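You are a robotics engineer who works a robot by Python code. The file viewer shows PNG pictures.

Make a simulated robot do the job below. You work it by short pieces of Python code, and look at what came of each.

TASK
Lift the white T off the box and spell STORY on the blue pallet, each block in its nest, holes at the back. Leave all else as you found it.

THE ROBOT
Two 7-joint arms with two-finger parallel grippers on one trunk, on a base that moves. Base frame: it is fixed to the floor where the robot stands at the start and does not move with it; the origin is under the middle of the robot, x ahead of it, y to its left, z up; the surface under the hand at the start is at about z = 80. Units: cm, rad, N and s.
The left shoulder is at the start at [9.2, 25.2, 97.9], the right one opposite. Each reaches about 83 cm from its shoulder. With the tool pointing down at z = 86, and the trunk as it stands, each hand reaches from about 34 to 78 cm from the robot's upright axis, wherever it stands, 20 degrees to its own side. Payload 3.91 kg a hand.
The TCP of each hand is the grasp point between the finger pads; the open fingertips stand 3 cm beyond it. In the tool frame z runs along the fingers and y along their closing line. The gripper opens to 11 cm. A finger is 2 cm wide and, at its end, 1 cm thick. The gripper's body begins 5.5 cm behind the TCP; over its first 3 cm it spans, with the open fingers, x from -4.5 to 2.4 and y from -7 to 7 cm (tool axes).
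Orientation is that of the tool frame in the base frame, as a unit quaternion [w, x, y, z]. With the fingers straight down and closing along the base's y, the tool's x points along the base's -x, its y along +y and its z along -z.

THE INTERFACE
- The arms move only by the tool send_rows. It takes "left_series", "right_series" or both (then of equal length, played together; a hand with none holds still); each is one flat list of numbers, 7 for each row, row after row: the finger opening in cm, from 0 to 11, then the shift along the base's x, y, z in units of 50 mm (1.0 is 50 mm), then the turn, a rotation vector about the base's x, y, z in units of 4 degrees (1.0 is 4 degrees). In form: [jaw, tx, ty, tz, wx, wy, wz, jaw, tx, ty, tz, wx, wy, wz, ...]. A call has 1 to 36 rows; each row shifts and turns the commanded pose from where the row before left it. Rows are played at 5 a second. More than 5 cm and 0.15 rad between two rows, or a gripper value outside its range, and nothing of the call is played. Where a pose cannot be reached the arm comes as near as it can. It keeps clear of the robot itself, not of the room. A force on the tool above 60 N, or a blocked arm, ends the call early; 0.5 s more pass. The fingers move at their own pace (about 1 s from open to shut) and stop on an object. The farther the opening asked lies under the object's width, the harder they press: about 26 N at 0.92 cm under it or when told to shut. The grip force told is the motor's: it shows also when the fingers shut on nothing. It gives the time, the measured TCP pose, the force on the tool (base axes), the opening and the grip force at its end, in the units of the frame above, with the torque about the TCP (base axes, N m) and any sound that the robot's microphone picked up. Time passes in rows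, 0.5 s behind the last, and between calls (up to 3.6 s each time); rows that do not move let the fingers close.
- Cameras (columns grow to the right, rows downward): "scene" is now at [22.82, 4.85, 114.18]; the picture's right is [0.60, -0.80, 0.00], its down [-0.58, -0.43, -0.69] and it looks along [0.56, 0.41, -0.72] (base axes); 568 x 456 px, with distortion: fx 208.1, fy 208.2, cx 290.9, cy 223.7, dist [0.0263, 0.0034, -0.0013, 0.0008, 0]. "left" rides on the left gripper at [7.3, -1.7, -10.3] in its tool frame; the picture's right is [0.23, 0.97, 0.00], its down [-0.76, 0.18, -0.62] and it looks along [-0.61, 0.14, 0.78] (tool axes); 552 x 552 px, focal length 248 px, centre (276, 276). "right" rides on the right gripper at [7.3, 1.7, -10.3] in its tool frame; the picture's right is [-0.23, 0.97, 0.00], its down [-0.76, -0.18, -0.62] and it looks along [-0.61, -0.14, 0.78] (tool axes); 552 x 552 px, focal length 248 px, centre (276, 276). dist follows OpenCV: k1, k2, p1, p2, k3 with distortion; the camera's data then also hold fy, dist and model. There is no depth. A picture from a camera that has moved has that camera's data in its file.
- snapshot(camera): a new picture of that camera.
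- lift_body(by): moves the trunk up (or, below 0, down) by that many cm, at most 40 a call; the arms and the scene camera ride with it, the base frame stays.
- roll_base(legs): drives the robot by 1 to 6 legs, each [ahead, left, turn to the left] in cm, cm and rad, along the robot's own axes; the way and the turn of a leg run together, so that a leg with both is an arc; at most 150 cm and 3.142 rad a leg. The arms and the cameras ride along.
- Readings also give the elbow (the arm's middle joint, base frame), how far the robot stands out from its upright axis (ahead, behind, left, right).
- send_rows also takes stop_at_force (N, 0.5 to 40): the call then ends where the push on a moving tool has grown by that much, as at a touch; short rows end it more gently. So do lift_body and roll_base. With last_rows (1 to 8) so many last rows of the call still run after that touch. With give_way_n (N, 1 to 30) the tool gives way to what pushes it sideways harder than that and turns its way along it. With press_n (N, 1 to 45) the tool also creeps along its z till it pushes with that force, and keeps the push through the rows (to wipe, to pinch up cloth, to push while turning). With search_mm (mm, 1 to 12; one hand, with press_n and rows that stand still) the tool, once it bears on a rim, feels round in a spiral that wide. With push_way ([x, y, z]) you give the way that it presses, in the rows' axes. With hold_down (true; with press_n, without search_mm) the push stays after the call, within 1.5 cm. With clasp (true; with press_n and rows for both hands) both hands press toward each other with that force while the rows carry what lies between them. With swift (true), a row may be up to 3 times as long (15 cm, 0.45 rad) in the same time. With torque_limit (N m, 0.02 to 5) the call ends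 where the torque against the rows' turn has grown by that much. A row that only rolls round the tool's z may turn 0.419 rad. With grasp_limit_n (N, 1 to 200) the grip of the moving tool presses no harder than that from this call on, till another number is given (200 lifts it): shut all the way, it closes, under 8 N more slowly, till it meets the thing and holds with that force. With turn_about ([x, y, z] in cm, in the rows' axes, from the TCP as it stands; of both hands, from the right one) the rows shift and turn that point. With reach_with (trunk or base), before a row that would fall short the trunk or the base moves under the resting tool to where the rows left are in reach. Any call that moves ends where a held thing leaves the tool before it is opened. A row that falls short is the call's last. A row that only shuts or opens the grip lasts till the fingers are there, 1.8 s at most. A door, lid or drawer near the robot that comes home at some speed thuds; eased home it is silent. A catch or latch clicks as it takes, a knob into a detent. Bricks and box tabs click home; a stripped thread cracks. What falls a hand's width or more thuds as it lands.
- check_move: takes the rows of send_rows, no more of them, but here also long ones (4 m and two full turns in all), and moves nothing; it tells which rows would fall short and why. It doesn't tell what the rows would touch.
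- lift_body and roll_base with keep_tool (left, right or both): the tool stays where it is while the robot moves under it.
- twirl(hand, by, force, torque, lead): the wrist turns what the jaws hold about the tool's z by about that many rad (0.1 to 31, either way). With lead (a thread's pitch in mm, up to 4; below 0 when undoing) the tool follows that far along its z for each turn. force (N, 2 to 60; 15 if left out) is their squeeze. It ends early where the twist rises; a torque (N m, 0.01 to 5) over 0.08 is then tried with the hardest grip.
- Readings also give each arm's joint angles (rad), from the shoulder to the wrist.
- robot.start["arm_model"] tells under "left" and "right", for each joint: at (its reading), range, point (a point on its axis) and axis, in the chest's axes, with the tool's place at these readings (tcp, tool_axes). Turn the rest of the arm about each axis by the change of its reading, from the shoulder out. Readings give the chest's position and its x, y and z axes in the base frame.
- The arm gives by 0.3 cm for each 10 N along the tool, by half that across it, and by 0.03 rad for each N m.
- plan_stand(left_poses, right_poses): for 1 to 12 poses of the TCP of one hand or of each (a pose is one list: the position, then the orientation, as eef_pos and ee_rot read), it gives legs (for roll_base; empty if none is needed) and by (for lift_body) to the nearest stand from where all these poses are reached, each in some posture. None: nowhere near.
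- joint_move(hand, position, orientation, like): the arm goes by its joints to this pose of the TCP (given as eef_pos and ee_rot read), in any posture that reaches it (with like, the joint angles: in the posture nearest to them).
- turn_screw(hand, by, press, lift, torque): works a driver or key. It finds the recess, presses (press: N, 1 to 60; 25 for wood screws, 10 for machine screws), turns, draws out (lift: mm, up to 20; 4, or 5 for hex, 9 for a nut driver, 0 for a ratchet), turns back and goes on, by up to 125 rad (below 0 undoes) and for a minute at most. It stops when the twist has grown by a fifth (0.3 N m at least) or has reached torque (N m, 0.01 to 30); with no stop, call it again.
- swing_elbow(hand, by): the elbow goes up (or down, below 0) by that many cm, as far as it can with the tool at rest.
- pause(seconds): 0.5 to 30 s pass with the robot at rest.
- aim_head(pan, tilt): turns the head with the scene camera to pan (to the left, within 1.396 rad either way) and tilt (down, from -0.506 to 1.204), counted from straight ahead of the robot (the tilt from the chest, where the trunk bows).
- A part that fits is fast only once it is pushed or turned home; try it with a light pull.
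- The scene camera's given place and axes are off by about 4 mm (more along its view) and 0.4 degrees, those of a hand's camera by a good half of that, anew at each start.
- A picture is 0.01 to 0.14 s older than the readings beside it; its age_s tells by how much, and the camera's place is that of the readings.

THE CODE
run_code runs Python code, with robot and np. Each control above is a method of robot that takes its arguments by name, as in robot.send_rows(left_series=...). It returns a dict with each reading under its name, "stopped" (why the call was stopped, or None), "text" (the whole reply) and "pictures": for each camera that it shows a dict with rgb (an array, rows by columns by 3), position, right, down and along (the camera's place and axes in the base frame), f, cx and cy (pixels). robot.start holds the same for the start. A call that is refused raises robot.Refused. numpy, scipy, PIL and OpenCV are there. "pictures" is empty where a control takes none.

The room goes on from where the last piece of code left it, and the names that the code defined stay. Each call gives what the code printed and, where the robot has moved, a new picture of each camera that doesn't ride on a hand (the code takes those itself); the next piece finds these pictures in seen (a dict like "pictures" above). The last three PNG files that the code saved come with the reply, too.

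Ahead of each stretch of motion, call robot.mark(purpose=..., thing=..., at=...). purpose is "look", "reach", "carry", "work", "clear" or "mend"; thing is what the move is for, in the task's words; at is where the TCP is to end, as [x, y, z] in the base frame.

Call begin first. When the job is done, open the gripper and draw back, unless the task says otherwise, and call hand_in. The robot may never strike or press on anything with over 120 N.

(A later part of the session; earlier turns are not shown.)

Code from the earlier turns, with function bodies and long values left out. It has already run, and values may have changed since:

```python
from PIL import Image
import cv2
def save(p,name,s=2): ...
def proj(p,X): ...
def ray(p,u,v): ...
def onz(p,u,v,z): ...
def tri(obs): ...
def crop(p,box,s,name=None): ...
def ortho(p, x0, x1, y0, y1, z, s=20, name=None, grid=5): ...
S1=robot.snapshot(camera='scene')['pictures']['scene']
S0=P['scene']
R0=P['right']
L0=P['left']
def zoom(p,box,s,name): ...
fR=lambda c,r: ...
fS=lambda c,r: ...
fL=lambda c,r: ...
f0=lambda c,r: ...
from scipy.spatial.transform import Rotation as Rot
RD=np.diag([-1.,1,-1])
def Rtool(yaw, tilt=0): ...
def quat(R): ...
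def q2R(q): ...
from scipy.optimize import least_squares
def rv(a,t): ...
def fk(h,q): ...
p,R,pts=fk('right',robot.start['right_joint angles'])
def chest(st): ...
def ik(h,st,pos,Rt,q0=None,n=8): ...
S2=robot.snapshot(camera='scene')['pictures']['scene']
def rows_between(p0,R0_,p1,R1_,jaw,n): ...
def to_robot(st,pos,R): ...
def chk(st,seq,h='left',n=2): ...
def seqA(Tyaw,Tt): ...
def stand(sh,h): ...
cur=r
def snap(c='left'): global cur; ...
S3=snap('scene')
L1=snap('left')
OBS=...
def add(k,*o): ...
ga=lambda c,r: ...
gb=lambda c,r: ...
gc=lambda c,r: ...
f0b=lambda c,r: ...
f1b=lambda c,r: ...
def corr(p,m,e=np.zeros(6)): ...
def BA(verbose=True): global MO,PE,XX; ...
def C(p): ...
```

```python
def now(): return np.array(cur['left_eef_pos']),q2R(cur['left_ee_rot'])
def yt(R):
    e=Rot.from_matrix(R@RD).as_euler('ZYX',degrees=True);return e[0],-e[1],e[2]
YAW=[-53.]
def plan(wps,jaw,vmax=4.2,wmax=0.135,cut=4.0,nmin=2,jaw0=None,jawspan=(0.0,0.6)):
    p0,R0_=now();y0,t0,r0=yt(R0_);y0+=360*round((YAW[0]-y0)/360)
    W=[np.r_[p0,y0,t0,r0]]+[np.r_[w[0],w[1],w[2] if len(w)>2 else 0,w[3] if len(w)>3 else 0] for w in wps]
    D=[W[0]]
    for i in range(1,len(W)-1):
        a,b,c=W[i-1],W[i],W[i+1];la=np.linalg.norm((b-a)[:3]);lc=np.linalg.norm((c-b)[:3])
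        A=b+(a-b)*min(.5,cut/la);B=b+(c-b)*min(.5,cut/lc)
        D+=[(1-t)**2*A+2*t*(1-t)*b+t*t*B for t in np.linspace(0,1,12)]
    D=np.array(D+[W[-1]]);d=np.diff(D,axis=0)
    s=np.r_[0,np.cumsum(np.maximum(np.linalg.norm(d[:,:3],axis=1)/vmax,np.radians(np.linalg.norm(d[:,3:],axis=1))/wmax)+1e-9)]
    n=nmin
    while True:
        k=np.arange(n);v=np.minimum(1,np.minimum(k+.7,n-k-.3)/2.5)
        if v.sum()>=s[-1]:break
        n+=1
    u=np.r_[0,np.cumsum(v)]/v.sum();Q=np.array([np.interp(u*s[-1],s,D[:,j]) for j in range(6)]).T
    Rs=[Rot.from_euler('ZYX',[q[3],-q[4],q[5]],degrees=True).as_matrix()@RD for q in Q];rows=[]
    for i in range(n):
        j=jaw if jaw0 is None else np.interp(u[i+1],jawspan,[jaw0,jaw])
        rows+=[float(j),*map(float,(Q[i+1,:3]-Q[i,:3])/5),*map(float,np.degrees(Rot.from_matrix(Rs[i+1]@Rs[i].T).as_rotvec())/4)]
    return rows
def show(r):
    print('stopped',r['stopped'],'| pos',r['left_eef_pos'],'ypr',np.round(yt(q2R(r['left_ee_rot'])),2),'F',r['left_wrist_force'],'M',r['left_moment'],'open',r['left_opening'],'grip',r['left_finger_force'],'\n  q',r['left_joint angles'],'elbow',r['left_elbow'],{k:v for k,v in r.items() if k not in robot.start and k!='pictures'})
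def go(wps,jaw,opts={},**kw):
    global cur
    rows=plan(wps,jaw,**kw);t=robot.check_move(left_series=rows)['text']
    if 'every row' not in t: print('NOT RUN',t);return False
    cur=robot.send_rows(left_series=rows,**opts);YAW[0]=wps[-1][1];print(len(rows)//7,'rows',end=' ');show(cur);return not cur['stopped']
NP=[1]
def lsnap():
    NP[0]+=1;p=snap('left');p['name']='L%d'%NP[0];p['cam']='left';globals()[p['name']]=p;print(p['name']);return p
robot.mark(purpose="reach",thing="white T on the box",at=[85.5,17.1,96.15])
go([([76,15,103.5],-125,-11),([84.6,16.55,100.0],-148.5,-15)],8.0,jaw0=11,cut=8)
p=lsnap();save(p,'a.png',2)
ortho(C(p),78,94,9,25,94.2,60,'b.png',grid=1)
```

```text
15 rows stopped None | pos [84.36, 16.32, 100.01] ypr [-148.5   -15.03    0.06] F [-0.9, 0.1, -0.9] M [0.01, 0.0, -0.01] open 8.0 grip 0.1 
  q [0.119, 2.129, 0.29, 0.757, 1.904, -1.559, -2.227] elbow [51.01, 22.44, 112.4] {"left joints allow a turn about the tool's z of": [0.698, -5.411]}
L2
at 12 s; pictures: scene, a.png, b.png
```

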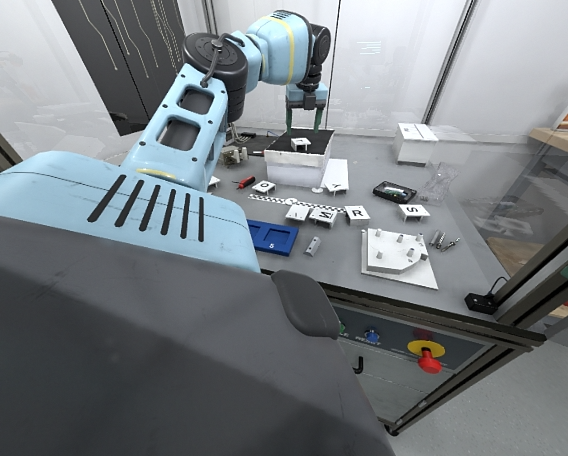

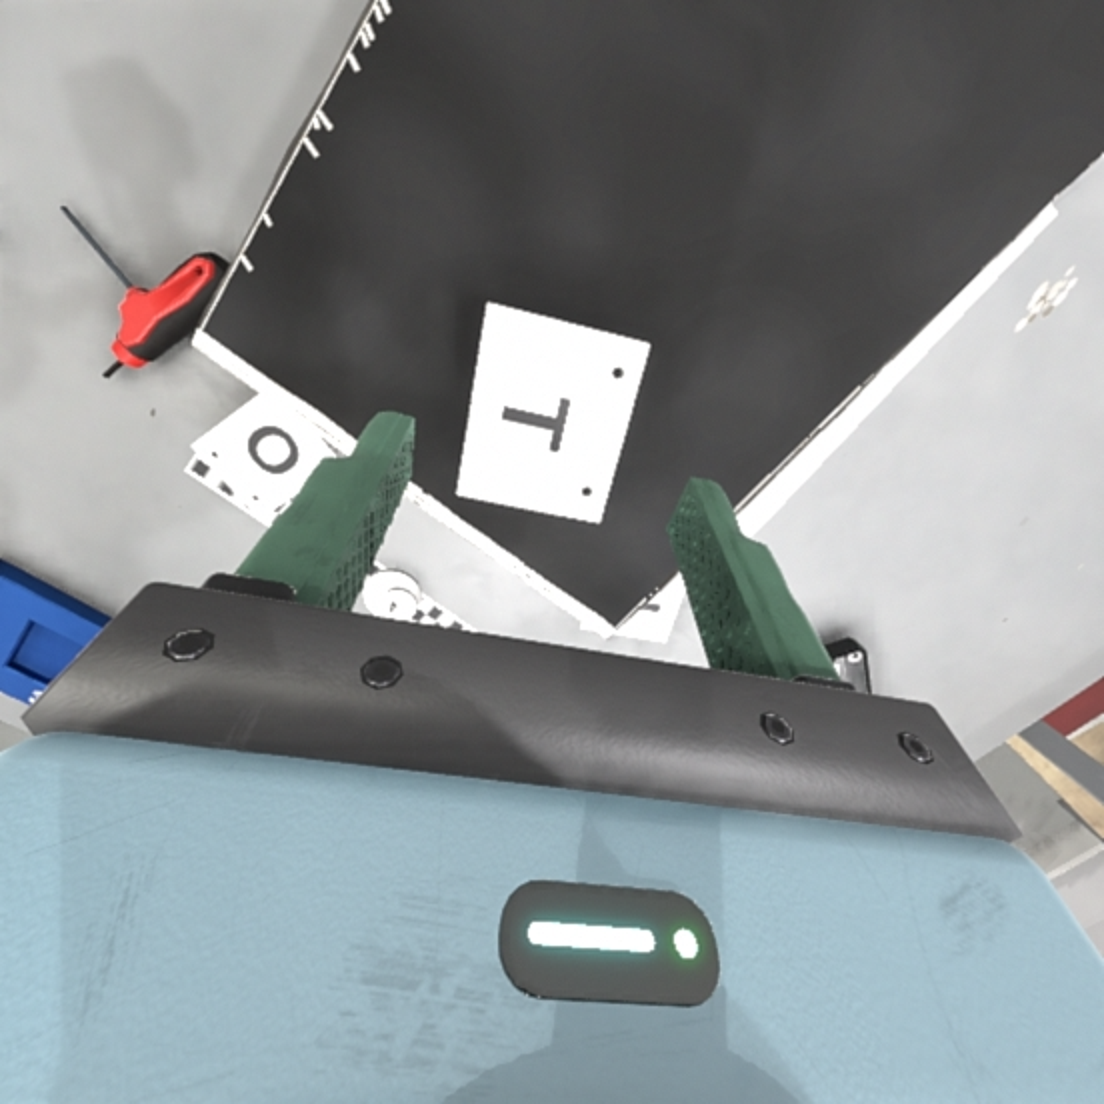

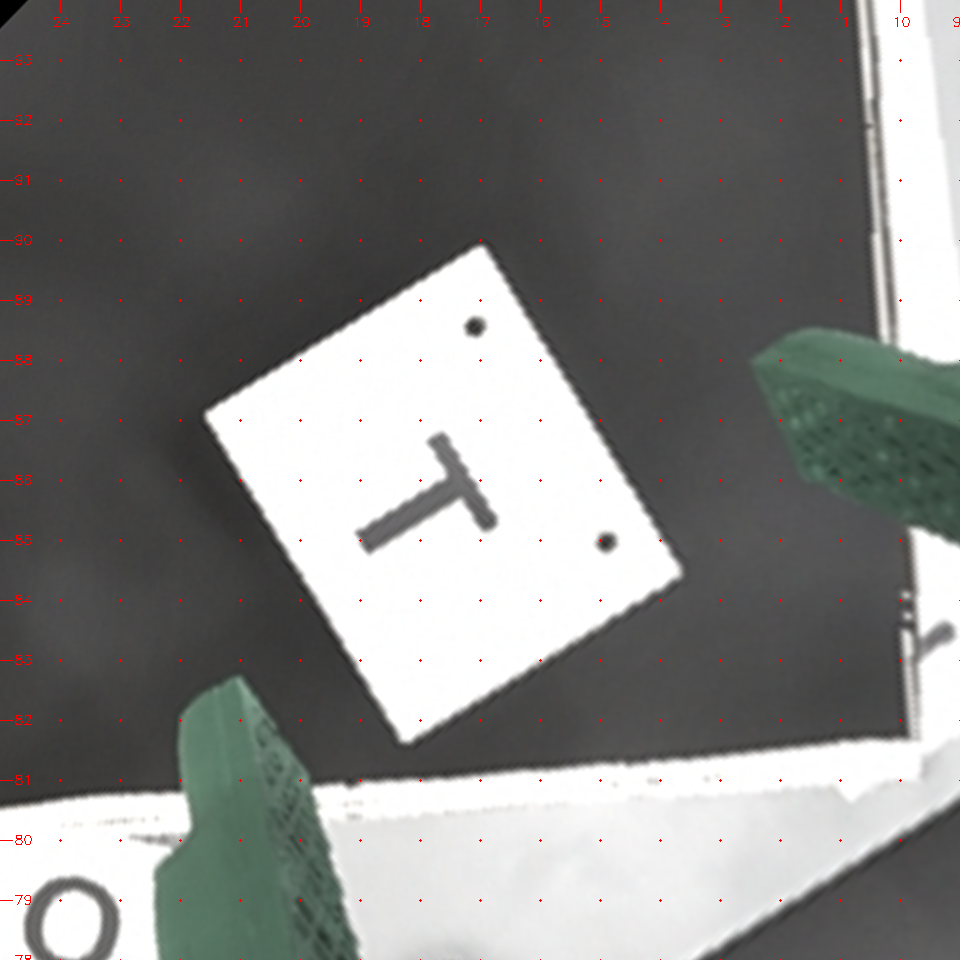

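```python
_ortho=ortho
def ortho(p,*a,**k):
    q=dict(p);q['cx']=p['cx']-.5;q['cy']=p['cy']-.5;return _ortho(q,*a,**k)
h=lambda p,c,r:(p,c/2,r/2)
add('T FL',h(L2,487,301));add('T FR',h(L2,456,496));add('T BL',h(L2,652,343),f0(848,152));add('T BR',h(L2,601,523),f0(902,216))
add('O BR',h(L2,190,447));add('strip FL',h(L2,184,470));add('spot2',h(L2,153,412),gc(825,149))
BA(('T','O','s'))
def tool2w(p,v): return p['tcp']+np.asarray(v)@p['R'].T
def overlay(p,box,s,polys,name=None):
    im=np.array(crop(p,box,s))
    for P_ in polys:
        uv=(proj(C(p),np.array(P_))-box[:2])*s
        cv2.polylines(im,[(uv*16).astype(np.int32)],True,(255,0,0),1,cv2.LINE_AA,4)
    if name: Image.fromarray(im).save(name)
    return im
def fing(p,o): return [tool2w(p,[[1,s*o/2,3],[-1,s*o/2,3],[-1,s*o/2,0],[1,s*o/2,0]]) for s in (-1,1)]
Image.fromarray(np.vstack([overlay(L2,(130,170,430,320),5,fing(L2,8)),overlay(L1,(130,170,430,320),5,fing(L1,11))])).save('a.png')
print(L2['R'].T@(L2['position']-L2['tcp']))
```

```text
mount [[ 0.0441  0.3127  0.2748 -0.     -0.     -0.0009]
 [ 0.0671 -0.1215  0.0318  0.0011  0.0003 -0.0057]
 [ 0.1112  0.118  -0.4503 -0.0018  0.0005  0.0002]] sd left [0.084  0.1348 0.1797 0.0028 0.0018 0.0019]
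spot [47.68 -1.75 80.08] [('R0', 0.2), ('S1', 0.2), ('L1', 0.2)]
strip FL [66.88 29.86 80.09] [('L1', 0.2), ('S0', 0.2), ('S1', 0.1), ('L2', 0.2)]
strip BL [69.31 29.87 80.28] [('L1', 0.0), ('S0', 0.4), ('S1', 0.4)]
O BL [68.53 24.4  82.31] [('L1', 0.0), ('S0', 0.0)]
O BR [69.85 29.59 82.46] [('L1', 0.4), ('S0', 0.3), ('S1', 0.2), ('L2', 0.3)]
O FR [76.24 28.11 82.34] [('L1', 0.1), ('S0', 0.2)]
O FL [74.68 22.9  82.69] [('L1', 0.2), ('S0', 0.1), ('S1', 0.4)]
T FR [81.66 18.15 94.16] [('L1', 0.3), ('S0', 0.1), ('L2', 0.2)]
T FL [87.23 21.57 94.27] [('L1', 0.2), ('S0', 0.2), ('L2', 0.2)]
T FRb [81.86 18.16 91.83] [('L1', 0.0), ('S0', 0.1)]
T FLb [87.29 21.5  91.89] [('L1', 0.1), ('S0', 0.2)]
T BL [90.11 16.88 94.17] [('L2', 0.1), ('S0', 0.5)]
T BR [84.63 13.59 94.38] [('L2', 0.1), ('S0', 0.2)]
spot2 [68.87 32.88 80.1 ] [('L2', 0.1), ('L1', 0.1)]
[  7.29934883  -1.77803461 -10.24942436]
at 12 s; pictures: a.png
```

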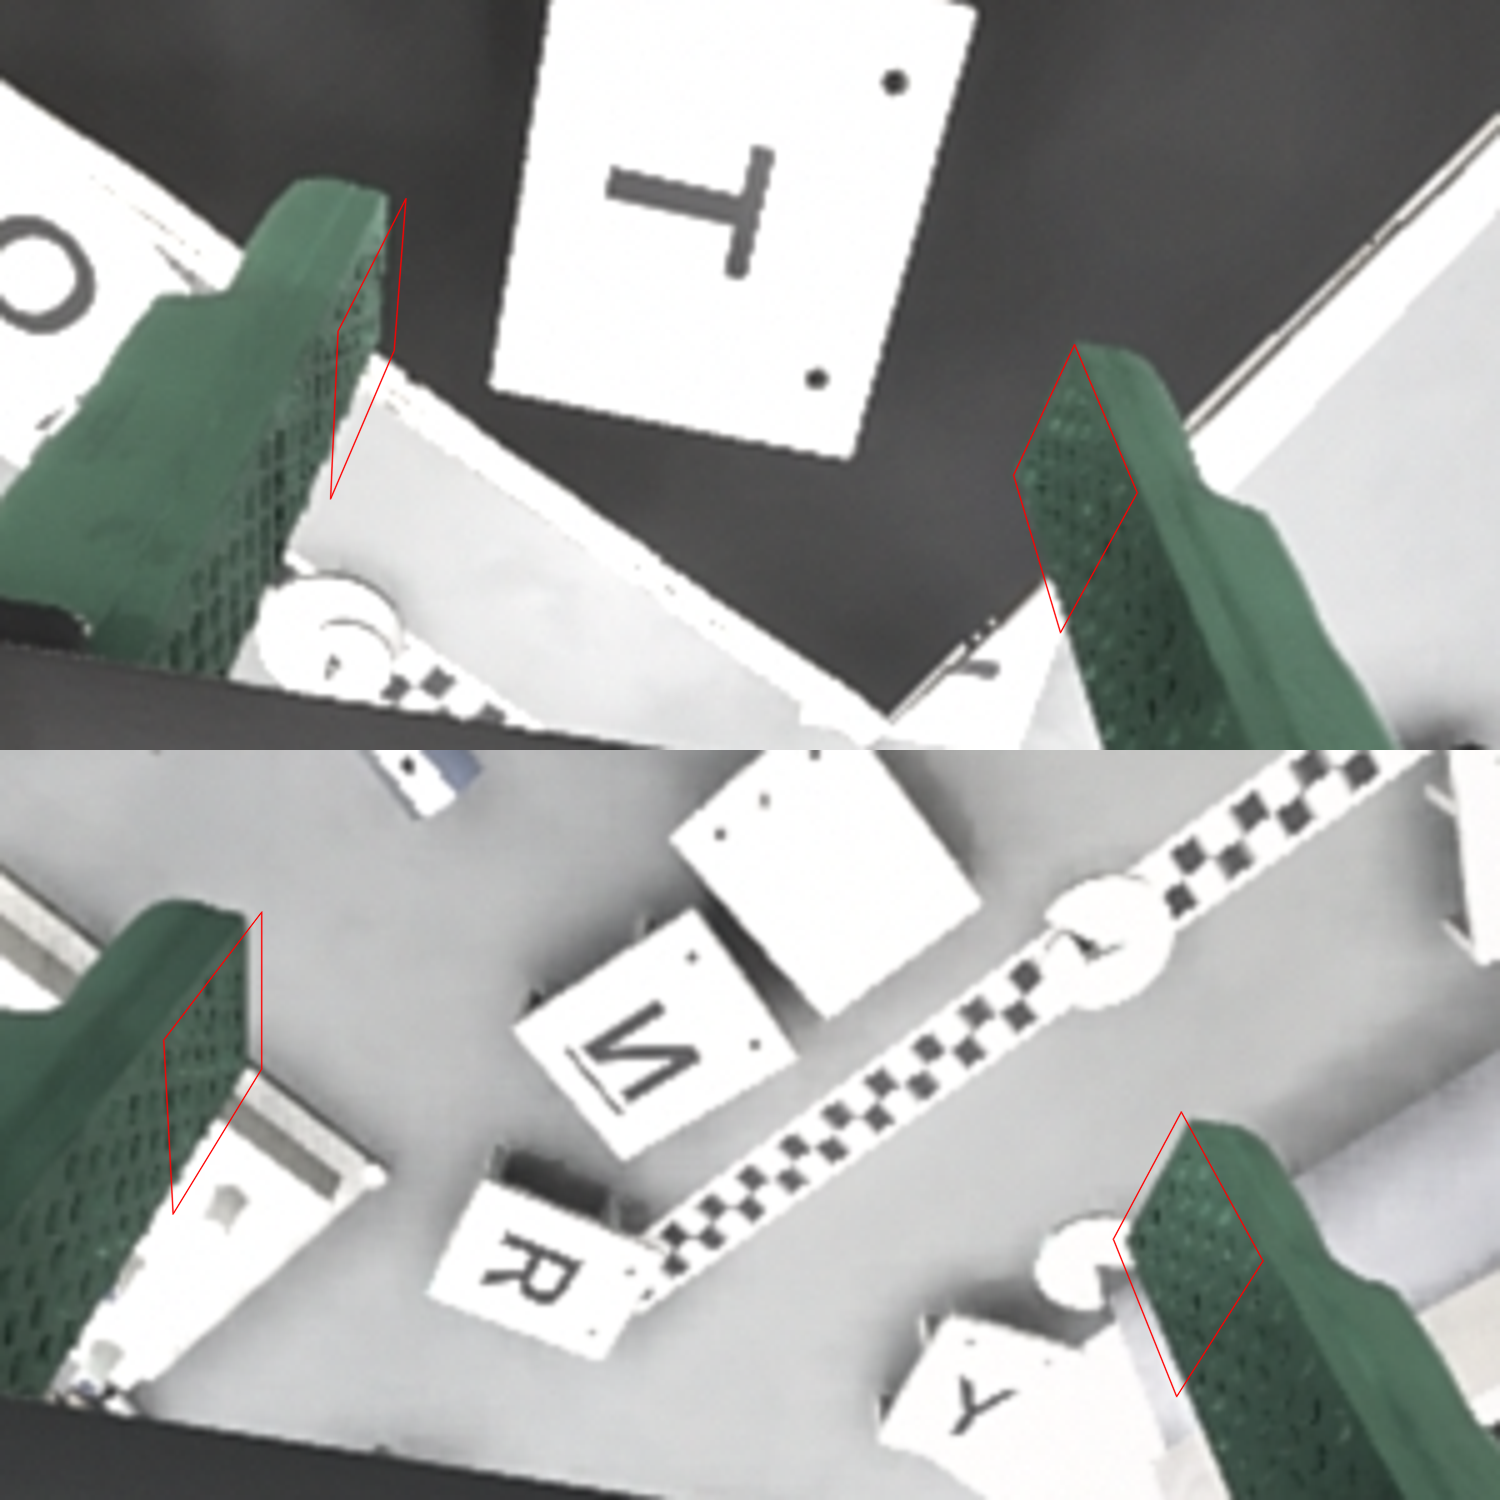

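```python
CAMT=np.array([7.28,-1.70,-10.31]);CAMR=L1['R'].T@np.array([L1['right'],L1['down'],L1['along']]).T
al=-CAMT+np.array([0,0,-0.95]);al/=np.linalg.norm(al);print(al,CAMR)
CAMR=np.mean([q['R'].T@np.array([q['right'],q['down'],q['along']]).T for q in (L1,L2)]+[q2R(robot.start['left_ee_rot']).T@np.array([L0['right'],L0['down'],L0['along']]).T],0);CAMR=Rot.from_matrix(CAMR).as_matrix()
def toolpose(p):
    q=corr(p,np.zeros(6),PE.get(p['name'],np.zeros(6)));R=Rot.from_matrix(np.array([q['right'],q['down'],q['along']]).T@CAMR.T).as_matrix()
    return q['position']-R@CAMT,R
def use(p):
    global cur
    t,R=toolpose(p);cur=dict(cur);cur['left_eef_pos']=t;cur['left_ee_rot']=quat(R);print('tool by picture',t.round(2),np.round(yt(R),2))
use(L2)
Tc=np.mean([XX['T '+k] for k in ['FR','FL','BL','BR']],0);print(Tc)
zt=Rtool(-148.4,-15)[:,2];tip=Tc+zt*(0.95/-zt[2]);g=tip-3*zt;print(g)
robot.mark(purpose="reach",thing="white T on the box",at=list(map(float,g)))
def shut(lim=15):
    global cur
    cur=robot.send_rows(left_series=[0,0,0,0,0,0,0],grasp_limit_n=lim);show(cur)
if go([(g,-148.4,-15)],7.0,vmax=2.0): shut()
p=lsnap();save(p,'a.png',2)
```

```text
[-0.60772689  0.14191425  0.78136315] [[ 0.22520629 -0.7617327  -0.60750196]
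 [ 0.97434782  0.17513663  0.14153036]
 [-0.0014     -0.6237      0.7817    ]]
tool by picture [84.36 16.42 99.95] [-148.53  -15.11   -0.04]
[85.90678394 17.54789204 94.24891676]
[85.46226305 17.27442096 96.19669424]
5 rows stopped None | pos [85.59, 17.41, 96.3] ypr [-148.51  -15.06   -0.05] F [1.5, 0.7, -0.1] M [0.02, 0.0, 0.01] open 7.01 grip 0.0 
  q [0.059, 2.082, 0.298, 0.754, 1.899, -1.491, -2.238] elbow [51.87, 22.98, 110.58] {"left joints allow a turn about the tool's z of": [0.698, -5.411]}
stopped None | pos [85.59, 17.41, 96.31] ypr [-148.51  -15.06   -0.05] F [0.2, 0.1, 1.1] M [0.0, 0.0, 0.01] open 5.35 grip 14.9 
  q [0.061, 2.082, 0.298, 0.754, 1.899, -1.491, -2.238] elbow [51.87, 22.98, 110.58] {'left_mean force': [0.22, 0.18, 0.11], 'right_mean force': [0.22, -0.12, -0.02], "left joints allow a turn about the tool's z of": [0.698, -5.411]}
L3
at 15 s; pictures: scene, a.png
```

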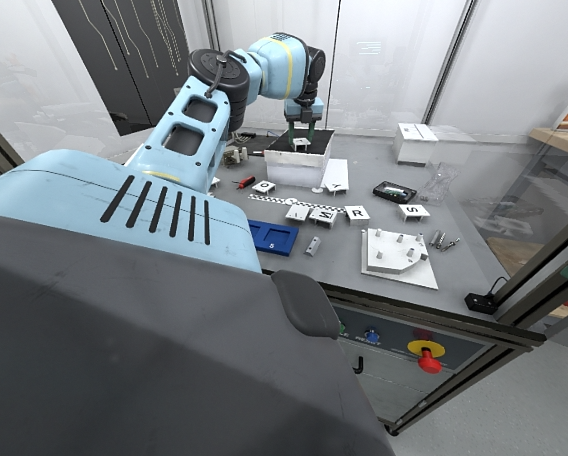

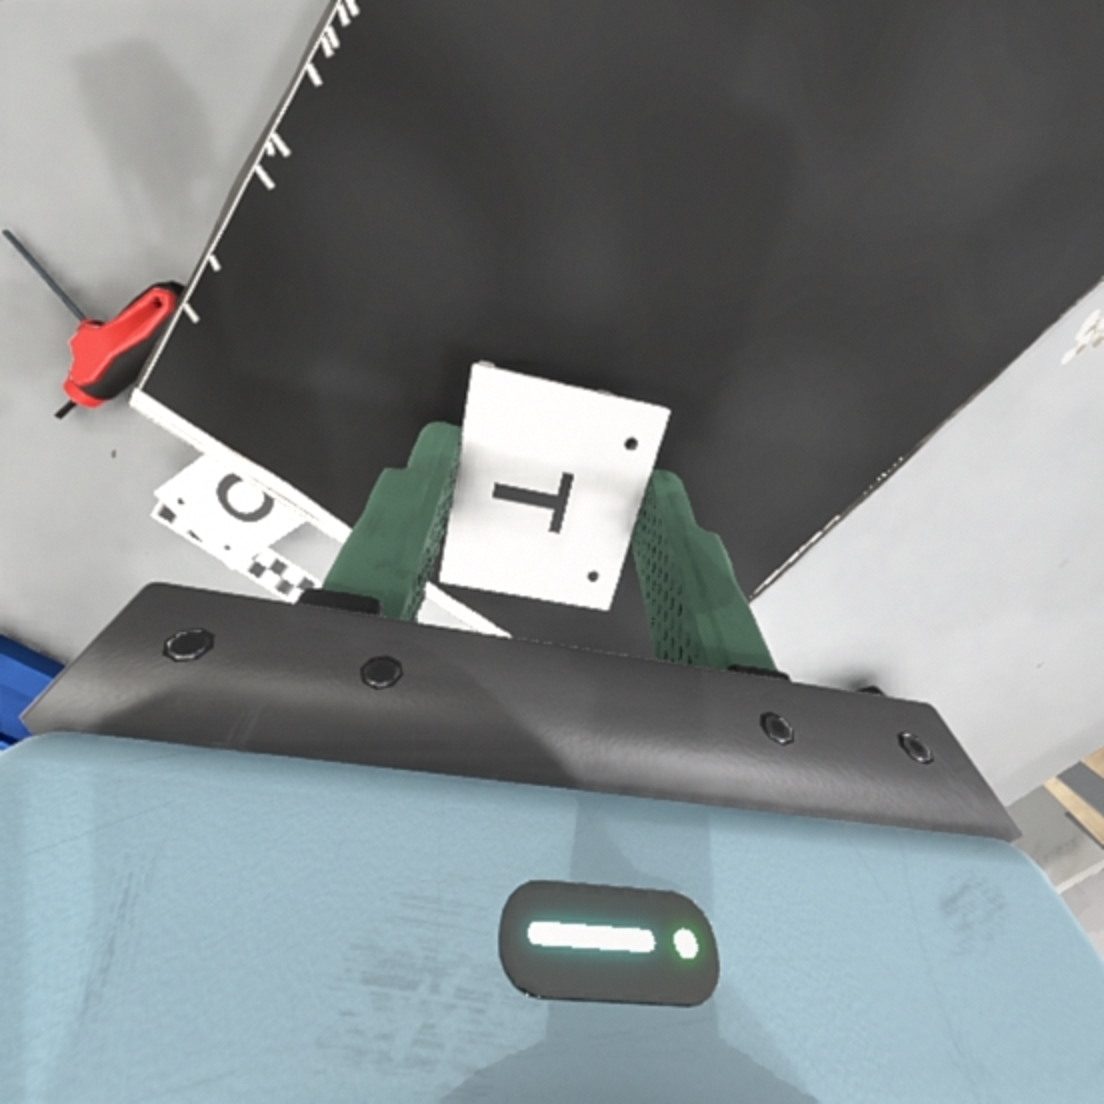

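```python
ims=[ortho(C(q),43,57,6,52,81.55,32,grid=1) for q in (L0,S0,R0)]
Image.fromarray(np.vstack(ims)).save('a.png')
zoom(L3,(200,165,360,320),7,'b.png')
for k in XX:
    if k[0] in 'np': print(k,XX[k].round(2))
```

```text
pal back right [55.2   8.63 81.37]
pal front right [45.87  8.14 81.46]
n5 BR [53.08 10.11 81.54]
n5 BL [52.74 15.64 81.66]
n5 FL [47.79 15.41 81.58]
n4 BR [52.63 18.11 81.61]
n4 FR [47.68 17.86 81.41]
n4 BL [52.35 23.62 81.68]
n5 FR [48.06  9.84 81.52]
at 15 s; pictures: a.png, b.png
```

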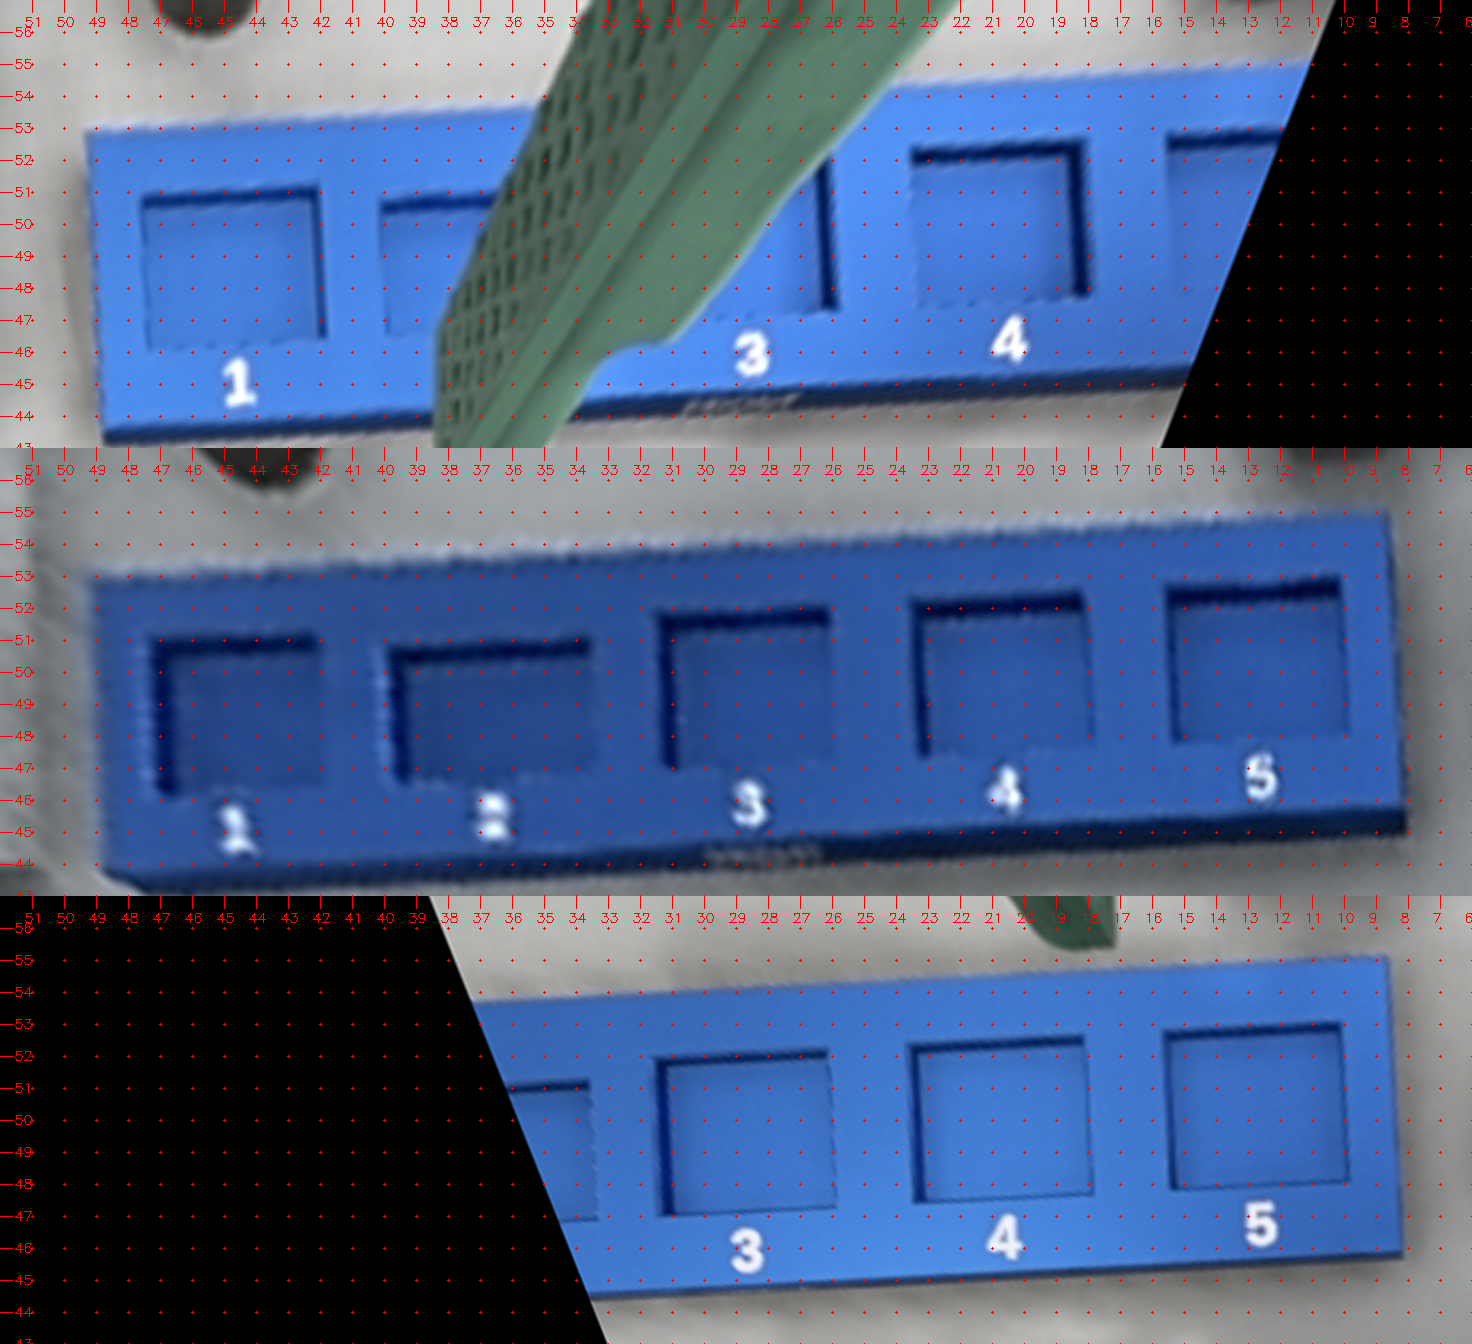

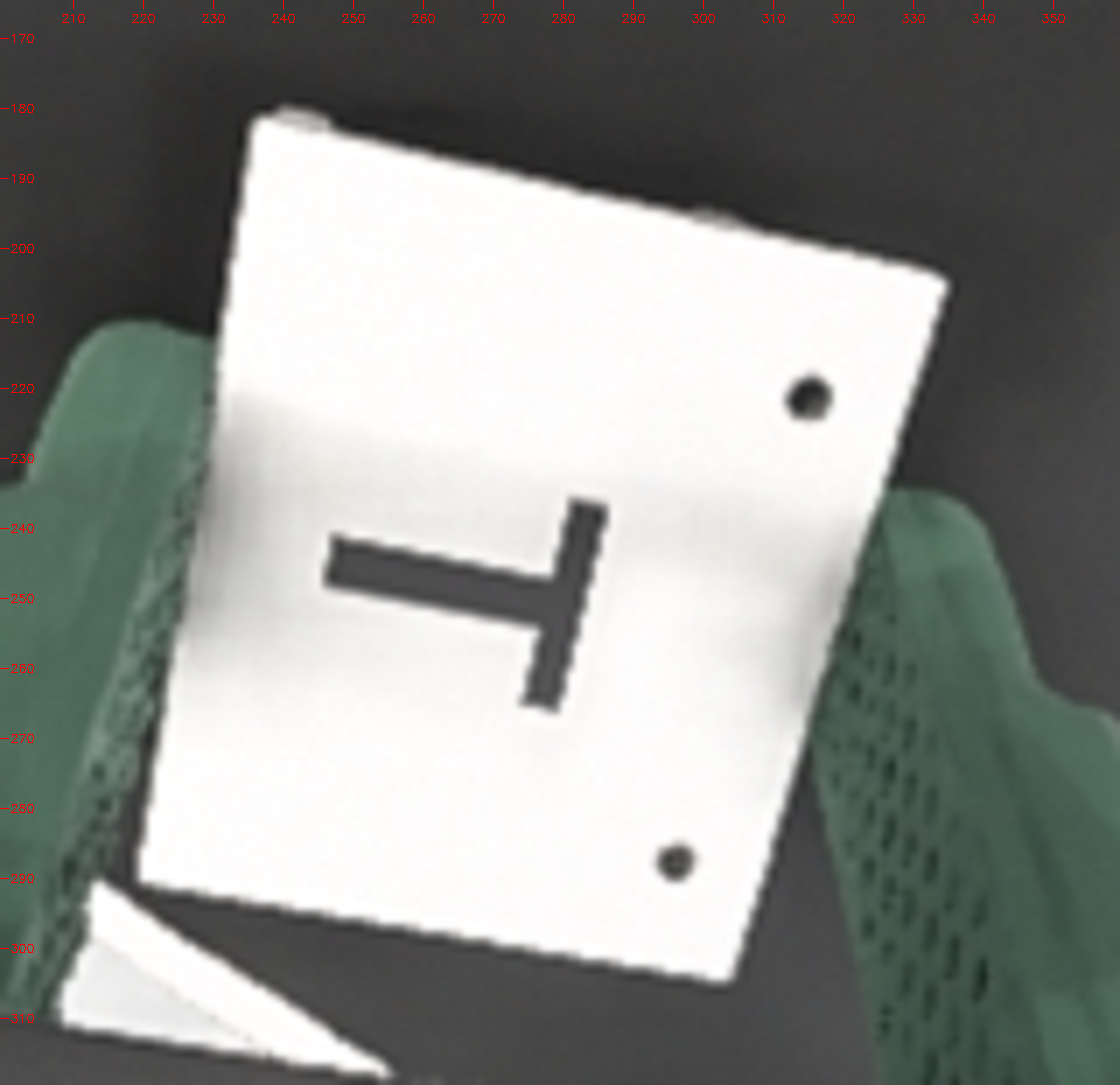

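```python
from scipy.ndimage import map_coordinates, gaussian_filter1d
def rect(c,yaw,d,w,z):
    a=np.radians(yaw);u=np.array([np.cos(a),np.sin(a),0]);v=np.array([-np.sin(a),np.cos(a),0]);c=np.array([c[0],c[1],z])
    return np.array([c-u*d/2+v*w/2,c-u*d/2-v*w/2,c+u*d/2-v*w/2,c+u*d/2+v*w/2]) # FL FR BR BL
def edges(p,poly,sign=-1,rng_=3.0,n=24,sides=(0,1,2,3),chan=None,thr=8):
    g=p['rgb'].astype(float); g=g.mean(2) if chan is None else g[...,chan]
    uv=proj(C(p),poly);cen=uv.mean(0);out=[]
    for i in sides:
        a,b=uv[i],uv[(i+1)%4];t=(b-a)/np.linalg.norm(b-a);nn=np.array([t[1],-t[0]])
        if nn@((a+b)/2-cen)<0: nn=-nn
        for f_ in np.linspace(.06,.94,n):
            m=a+(b-a)*f_;s=np.arange(-rng_,rng_+.01,.1)
            pr=np.mean([map_coordinates(g,[(m[1]+k*t[1]+s*nn[1]-.5),(m[0]+k*t[0]+s*nn[0]-.5)],order=1) for k in (-1,0,1)],0)
            d=sign*gaussian_filter1d(pr,6,order=1,mode='nearest')*10;j=d.argmax()
            if d[j]>thr and 2<j<len(s)-3: out.append((i,*(m+s[j]*nn)))
    return np.array(out)
def edres(p,poly,E):
    uv=proj(C(p),poly);i=E[:,0].astype(int);a=uv[i];b=uv[(i+1)%4];t=(b-a)/np.linalg.norm(b-a,axis=1)[:,None];d=E[:,1:]-a
    return d[:,0]*t[:,1]-d[:,1]*t[:,0]
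def fitrect(p,c,yaw,d,w,z,fix=False,**k):
    x=np.array([c[0],c[1],yaw,d,w],float)
    for it,rg in enumerate([k.pop('r0',4.0),2.5,2.0]):
        E=edges(p,rect(x[:2],*x[2:],z),rng_=rg,**k)
        s=least_squares(lambda x:np.r_[edres(p,rect(x[:2],*x[2:],z),E),(x[3:]-[d,w])*(100 if fix else .3)],x,loss='soft_l1' if it==0 else 'cauchy',f_scale=.3);x=s.x
    print(p['name'],'rect',x.round(3),'n',np.bincount(E[:,0].astype(int),minlength=4),'med',np.median(abs(s.fun)).round(2));return x
x2=fitrect(L2,Tc,-58.5,5.48,6.48,94.25)
x3=fitrect(L3,Tc,-58.5,5.48,6.48,94.25)
for c_,r_ in [(275,108),(333,120),(690,207),(742,217)]:
    X=onz(C(L3),200+c_/7,165+r_/7,91.87)-np.r_[x3[:2],0];print((rv([0,0,1],-np.radians(x3[2]))@X).round(2))
def hold(p,x,z):
    t,R=toolpose(p);B=rv([0,0,1],np.radians(x[2]));return R.T@(np.r_[x[:2],z]-t),R.T@B
H=hold(L3,x3,94.25);print(H,toolpose(L3)[0])
def fit6(p,H,d,w,**k):
    t,R=toolpose(p);loc=rect([0,0],0,d,w,0)
    def poly(x): return t+R@(H[0]+x[:3])+loc@(R@H[1]@Rot.from_rotvec(x[3:]).as_matrix()).T
    x=np.zeros(6)
    for rg in (4,2.5,2):
        E=edges(p,poly(x),rng_=rg,**k);s=least_squares(lambda x:edres(p,poly(x),E),x,loss='cauchy',f_scale=.3);x=s.x
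    print('6dof shift',x[:3].round(3),'rot deg',np.degrees(x[3:]).round(2),np.bincount(E[:,0].astype(int)));return x
fit6(L3,H,x3[3],x3[4])
for q in (S0,S1): fitrect(q,[48.9,36.8],3.1,4.3,6.65,81.55,sign=1,chan=2,thr=3,r0=2.0)
for q in (R0,L1):
    fitrect(q,[50.42,12.75],3.1,5,5.55,81.55,sign=1,chan=2,thr=3,r0=2.0);fitrect(q,[50.0,20.7],3.1,5,5.55,81.55,sign=1,chan=2,thr=3,r0=2.0)
```

```text
L2 rect [ 85.885  17.547 -58.5     5.466   6.475] n [24 24 24 24] med 0.01
L3 rect [ 85.928  17.657 -58.35    5.434   6.484] n [24 24 24 24] med 0.1
[-2.74  3.16 91.87]
[-2.24  3.17 91.87]
[ 0.99  3.15 91.87]
[ 1.47  3.16 91.87]
(array([-0.25506899, -0.00390505,  2.00066058]), array([[ 0.00374654,  0.96601528,  0.25845783],
       [ 0.99999255, -0.00385831, -0.00007478],
       [ 0.00092497,  0.25845619, -0.96602254]])) [85.69884825 17.51256384 96.2486075 ]
6dof shift [ 0.002  0.001 -0.006] rot deg [ 0.11  0.16 -0.01] [24 24 24 24]
S0 rect [48.826 36.592  3.123  4.231  6.393] n [24 24 24 24] med 0.09
S1 rect [48.854 36.619  2.441  4.197  6.431] n [21 24 24 24] med 0.09
R0 rect [50.4   12.738  2.865  5.079  5.684] n [24 24 24 24] med 0.01
R0 rect [49.996 20.689  2.756  5.068  5.594] n [24 24 24 24] med 0.1
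L1 rect [50.429 12.775  2.93   5.092  5.687] n [24 24 24 24] med 0.01
L1 rect [50.015 20.735  3.043  5.071  5.636] n [16 24 24 16] med 0.09
at 15 s; pictures: none, as the robot has not moved
```

```python
PY=3.0;PU=np.array([np.cos(np.radians(PY)),np.sin(np.radians(PY)),0])
def tool_for(H,c,yaw):
    R=rv([0,0,1],np.radians(yaw))@H[1].T;return np.array(c)-R@H[0],R
def wp(H,c,yaw,ref):
    t,R=tool_for(H,c,yaw);y,ti,ro=yt(R);y+=360*round((ref-y)/360);return (t,y,ti,ro)
N2=np.array([48.85,36.75,0]);fin=wp(H,N2+0.63*PU+[0,0,83.3],PY,-87);print(fin)
robot.mark(purpose="carry",thing="white T to nest 2 of the blue pallet",at=list(map(float,fin[0])))
use(L3)
go([([85.0,17.4,100.2],-148.4,-15),([72,21,99.5],-125,-15),(fin[0]+[2.5,-5.0,4.6],fin[1],fin[2],fin[3])],0,cut=4)
p=lsnap();save(p,'a.png',2)
ortho(C(p),42,58,26,52,81.55,45,'b.png',grid=1)
```

```text
(array([49.4963098 , 36.51280254, 85.2986075 ]), np.float64(-87.22221162931248), np.float64(-14.97857494180479), np.float64(-0.004435327886554732))
tool by picture [85.7  17.51 96.25] [-148.57  -14.98   -0.  ]
12 rows stopped None | pos [52.02, 31.08, 89.98] ypr [-87.07 -14.8   -0.11] F [-0.1, -0.7, -0.1] M [0.0, 0.0, -0.02] open 5.34 grip 15.2 
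  q [1.686, 2.468, -1.08, 2.218, 1.801, -1.623, -0.763] elbow [27.89, 45.3, 111.37] {"left joints allow a turn about the tool's z of": [2.269, -3.665]}
L4
at 18 s; pictures: scene, a.png, b.png
```

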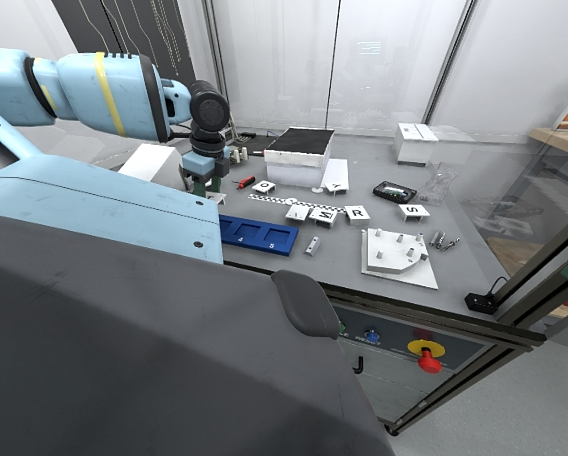

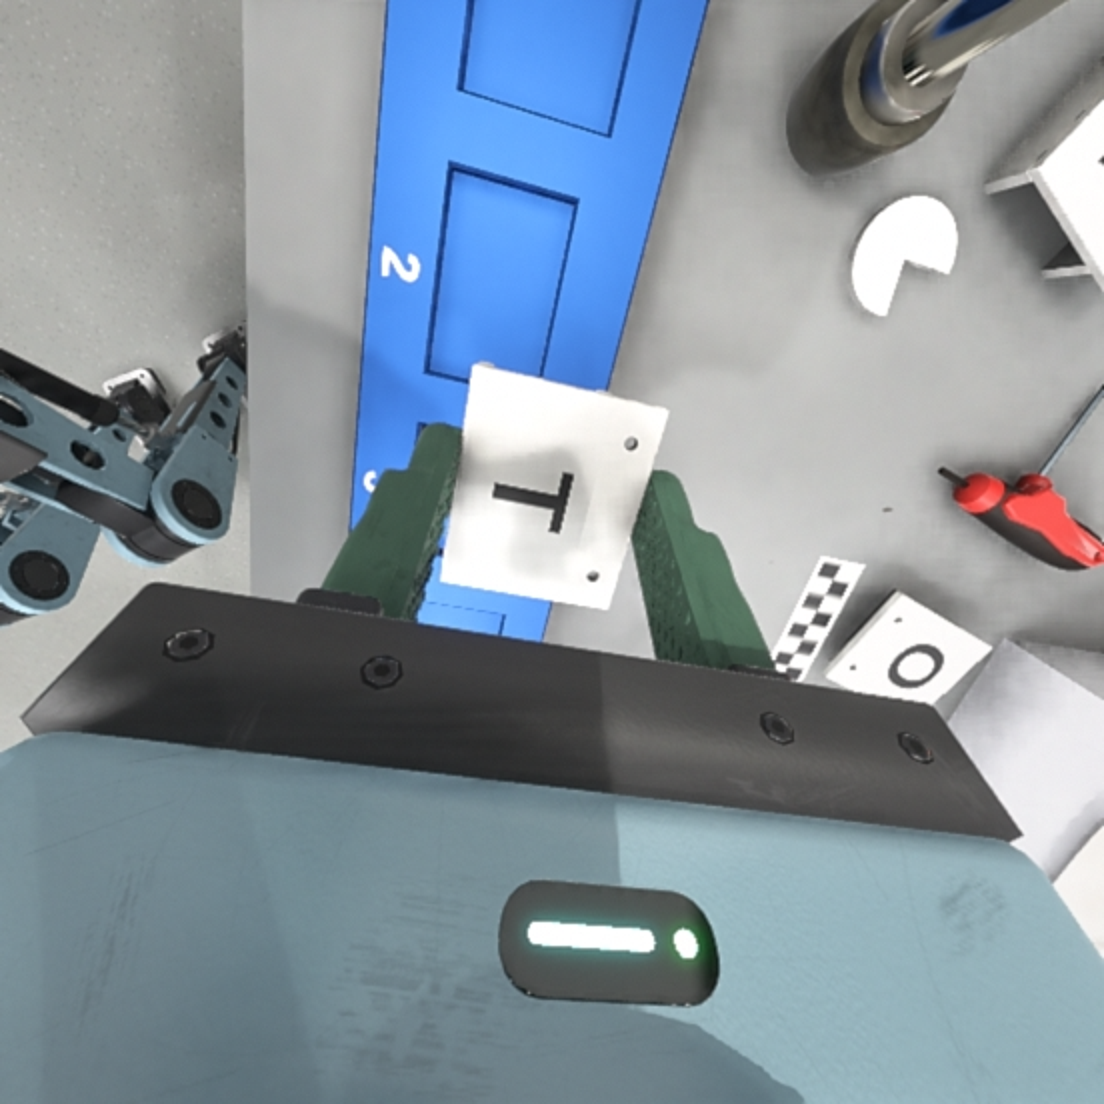

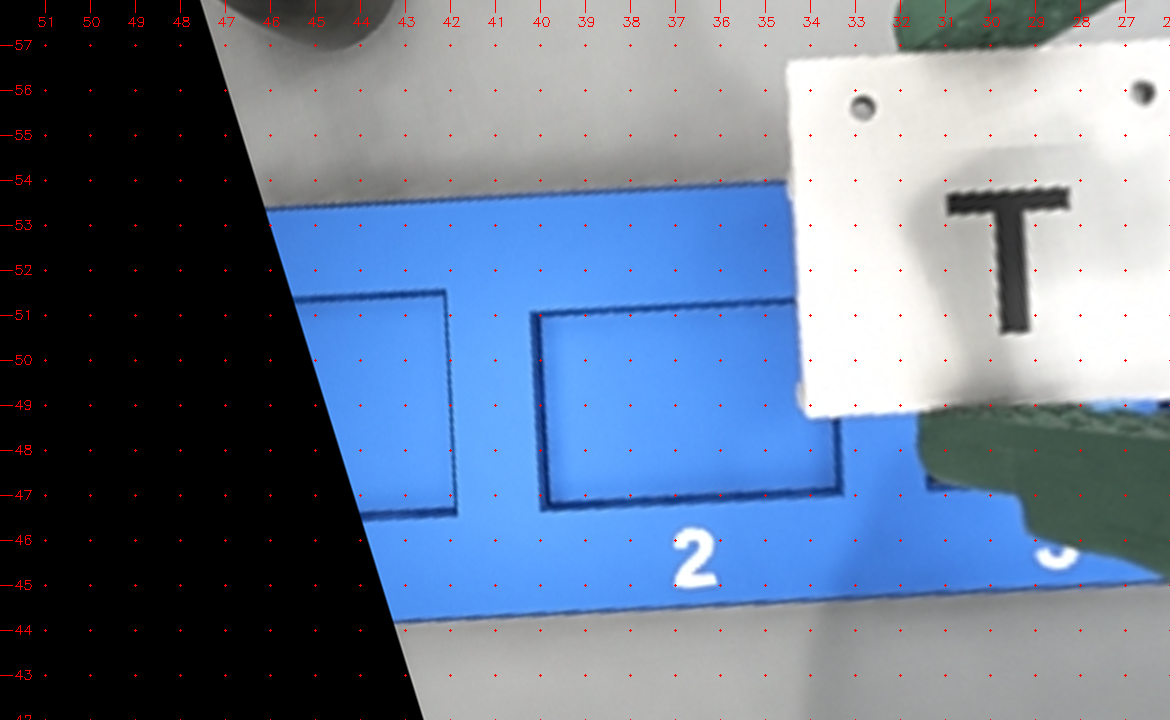

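```python
add('strip FL',h(L4,821,556));add('strip BL',h(L4,866,565));add('spot2',h(L4,887,510));add('O BR',h(L4,899,591));add('O BL',h(L4,829,676));add('O FR',h(L4,993,647))
add('n2 FL',h(L4,449,160),fL(947,322));add('n2 BL',h(L4,579,199),fL(953,436));add('n1 FR',h(L4,457,90),fL(1010,334));add('n1 BR',h(L4,612,138),fL(1011,463))
add('n2 FR',h(L4,423,374),(R0,1075/2,161/2))
BA(('n','s','O'))
xn=fitrect(L4,[49.05,36.73],3.1,4.45,6.72,81.55,sign=1,chan=2,thr=6,r0=2.5)
x=fit6(L4,H,x3[3],x3[4],chan=0);print(toolpose(L4)[0],PE['L4'])
```

```text
mount [[ 0.0649  0.3212  0.3201  0.0011  0.0009 -0.0009]
 [ 0.0601 -0.0559  0.0769  0.0002  0.0003 -0.004 ]
 [ 0.1326  0.1461 -0.3683 -0.0028 -0.0005  0.0007]] sd left [0.0737 0.1142 0.1654 0.0026 0.0016 0.0017]
n5 BR [53.19 10.08 81.51] [('R0', 0.2), ('S1', 0.4), ('L1', 0.2), ('S0', 0.2)]
n5 BL [52.86 15.61 81.61] [('R0', 0.1), ('S1', 0.6), ('L0', 0.3), ('L1', 0.4)]
n5 FL [47.9  15.39 81.54] [('R0', 0.2), ('S1', 0.0), ('L1', 0.1)]
n4 BR [52.76 18.09 81.55] [('R0', 0.3), ('S1', 0.0), ('L0', 0.2), ('L1', 0.2)]
spot [47.78 -1.79 80.04] [('R0', 0.2), ('S1', 0.2), ('L1', 0.2)]
n4 FR [47.8  17.84 81.35] [('L1', 0.5), ('R0', 0.1), ('L0', 0.6)]
n4 BL [52.47 23.61 81.62] [('L1', 0.1), ('L0', 0.2)]
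n5 FR [48.16  9.82 81.5 ] [('L1', 0.1), ('R0', 0.1)]
strip FL [66.94 29.75 80.21] [('L1', 0.1), ('S0', 0.4), ('S1', 0.2), ('L2', 0.3), ('L4', 0.2)]
strip BL [69.48 29.86 80.21] [('L1', 0.1), ('S0', 0.4), ('S1', 0.4), ('L4', 0.1)]
O BL [68.8  24.41 82.38] [('L1', 1.4), ('S0', 0.5), ('L4', 1.4)]
O BR [69.86 29.57 82.4 ] [('L1', 1.2), ('S0', 0.2), ('S1', 0.5), ('L2', 0.7), ('L4', 1.0)]
O FR [76.28 28.03 82.43] [('L1', 0.2), ('S0', 0.1), ('L4', 0.1)]
O FL [74.8  22.86 82.7 ] [('L1', 0.3), ('S0', 0.2), ('S1', 0.5)]
spot2 [68.92 32.76 80.22] [('L2', 0.2), ('L1', 0.1), ('L4', 0.2)]
n2 FL [46.61 39.9  81.48] [('L4', 0.1), ('L0', 0.2)]
n2 BL [51.05 40.14 81.26] [('L4', 0.2), ('L0', 0.4)]
n1 FR [46.52 41.73 81.51] [('L4', 0.1), ('L0', 0.3)]
n1 BR [51.61 42.04 81.36] [('L4', 0.1), ('L0', 0.2)]
n2 FR [46.95 33.13 81.66] [('L4', 0.2), ('R0', 0.2)]
L4 rect [49.017 36.611  2.909  4.467  6.771] n [24 10 22 24] med 0.01
6dof shift [-0.125  0.023  0.041] rot deg [-0.14  0.06 -0.14] [24 24 24 24]
[52.05190136 31.26294015 90.04593123] [-0.05107291  0.01924211 -0.00702957 -0.00009781 -0.00043438  0.00030671]
at 18 s; pictures: none, as the robot has not moved
```

```python
H=(H[0]+x[:3],H[1]@Rot.from_rotvec([0,0,x[5]]).as_matrix());print(H[0])
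PZ=81.5;PY=2.95
xn=fitrect(L4,[49.05,36.63],3.0,4.45,6.72,PZ,sign=1,chan=2,thr=6,r0=2.5)
use(L4)
w=wp(H,np.r_[xn[:2],84.4]+0.63*PU,PY,-87);print(w)
go([(w[0]+[0.5,-1.0,1.3],*w[1:]),w],0,vmax=2.5,cut=1.5)
p=lsnap();save(p,'a.png',2)
ortho(C(p),42,58,26,52,PZ,45,'b.png',grid=1)
print(toolpose(p)[0])
```

```text
[-0.37958867  0.01883494  2.04139526]
L4 rect [49.014 36.614  2.908  4.478  6.787] n [24 10 22 24] med 0.01
tool by picture [52.05 31.26 90.05] [-87.12 -14.73  -0.12]
(array([49.6322112 , 36.48516183, 86.4701429 ]), np.float64(-87.13274026180265), np.float64(-14.978574941804778), np.float64(-0.004435327886554732))
5 rows stopped None | pos [49.66, 36.14, 86.19] ypr [-87.03 -15.27   0.24] F [0.2, -0.4, -0.7] M [0.01, -0.02, -0.01] open 5.34 grip 14.5 
  q [1.899, 2.56, -1.3, 2.258, 1.627, -1.646, -0.871] elbow [23.28, 47.38, 106.67] {"left joints allow a turn about the tool's z of": [2.094, -3.84]}
L5
[49.67724662 36.28097313 86.26572994]
at 20 s; pictures: scene, a.png, b.png
```

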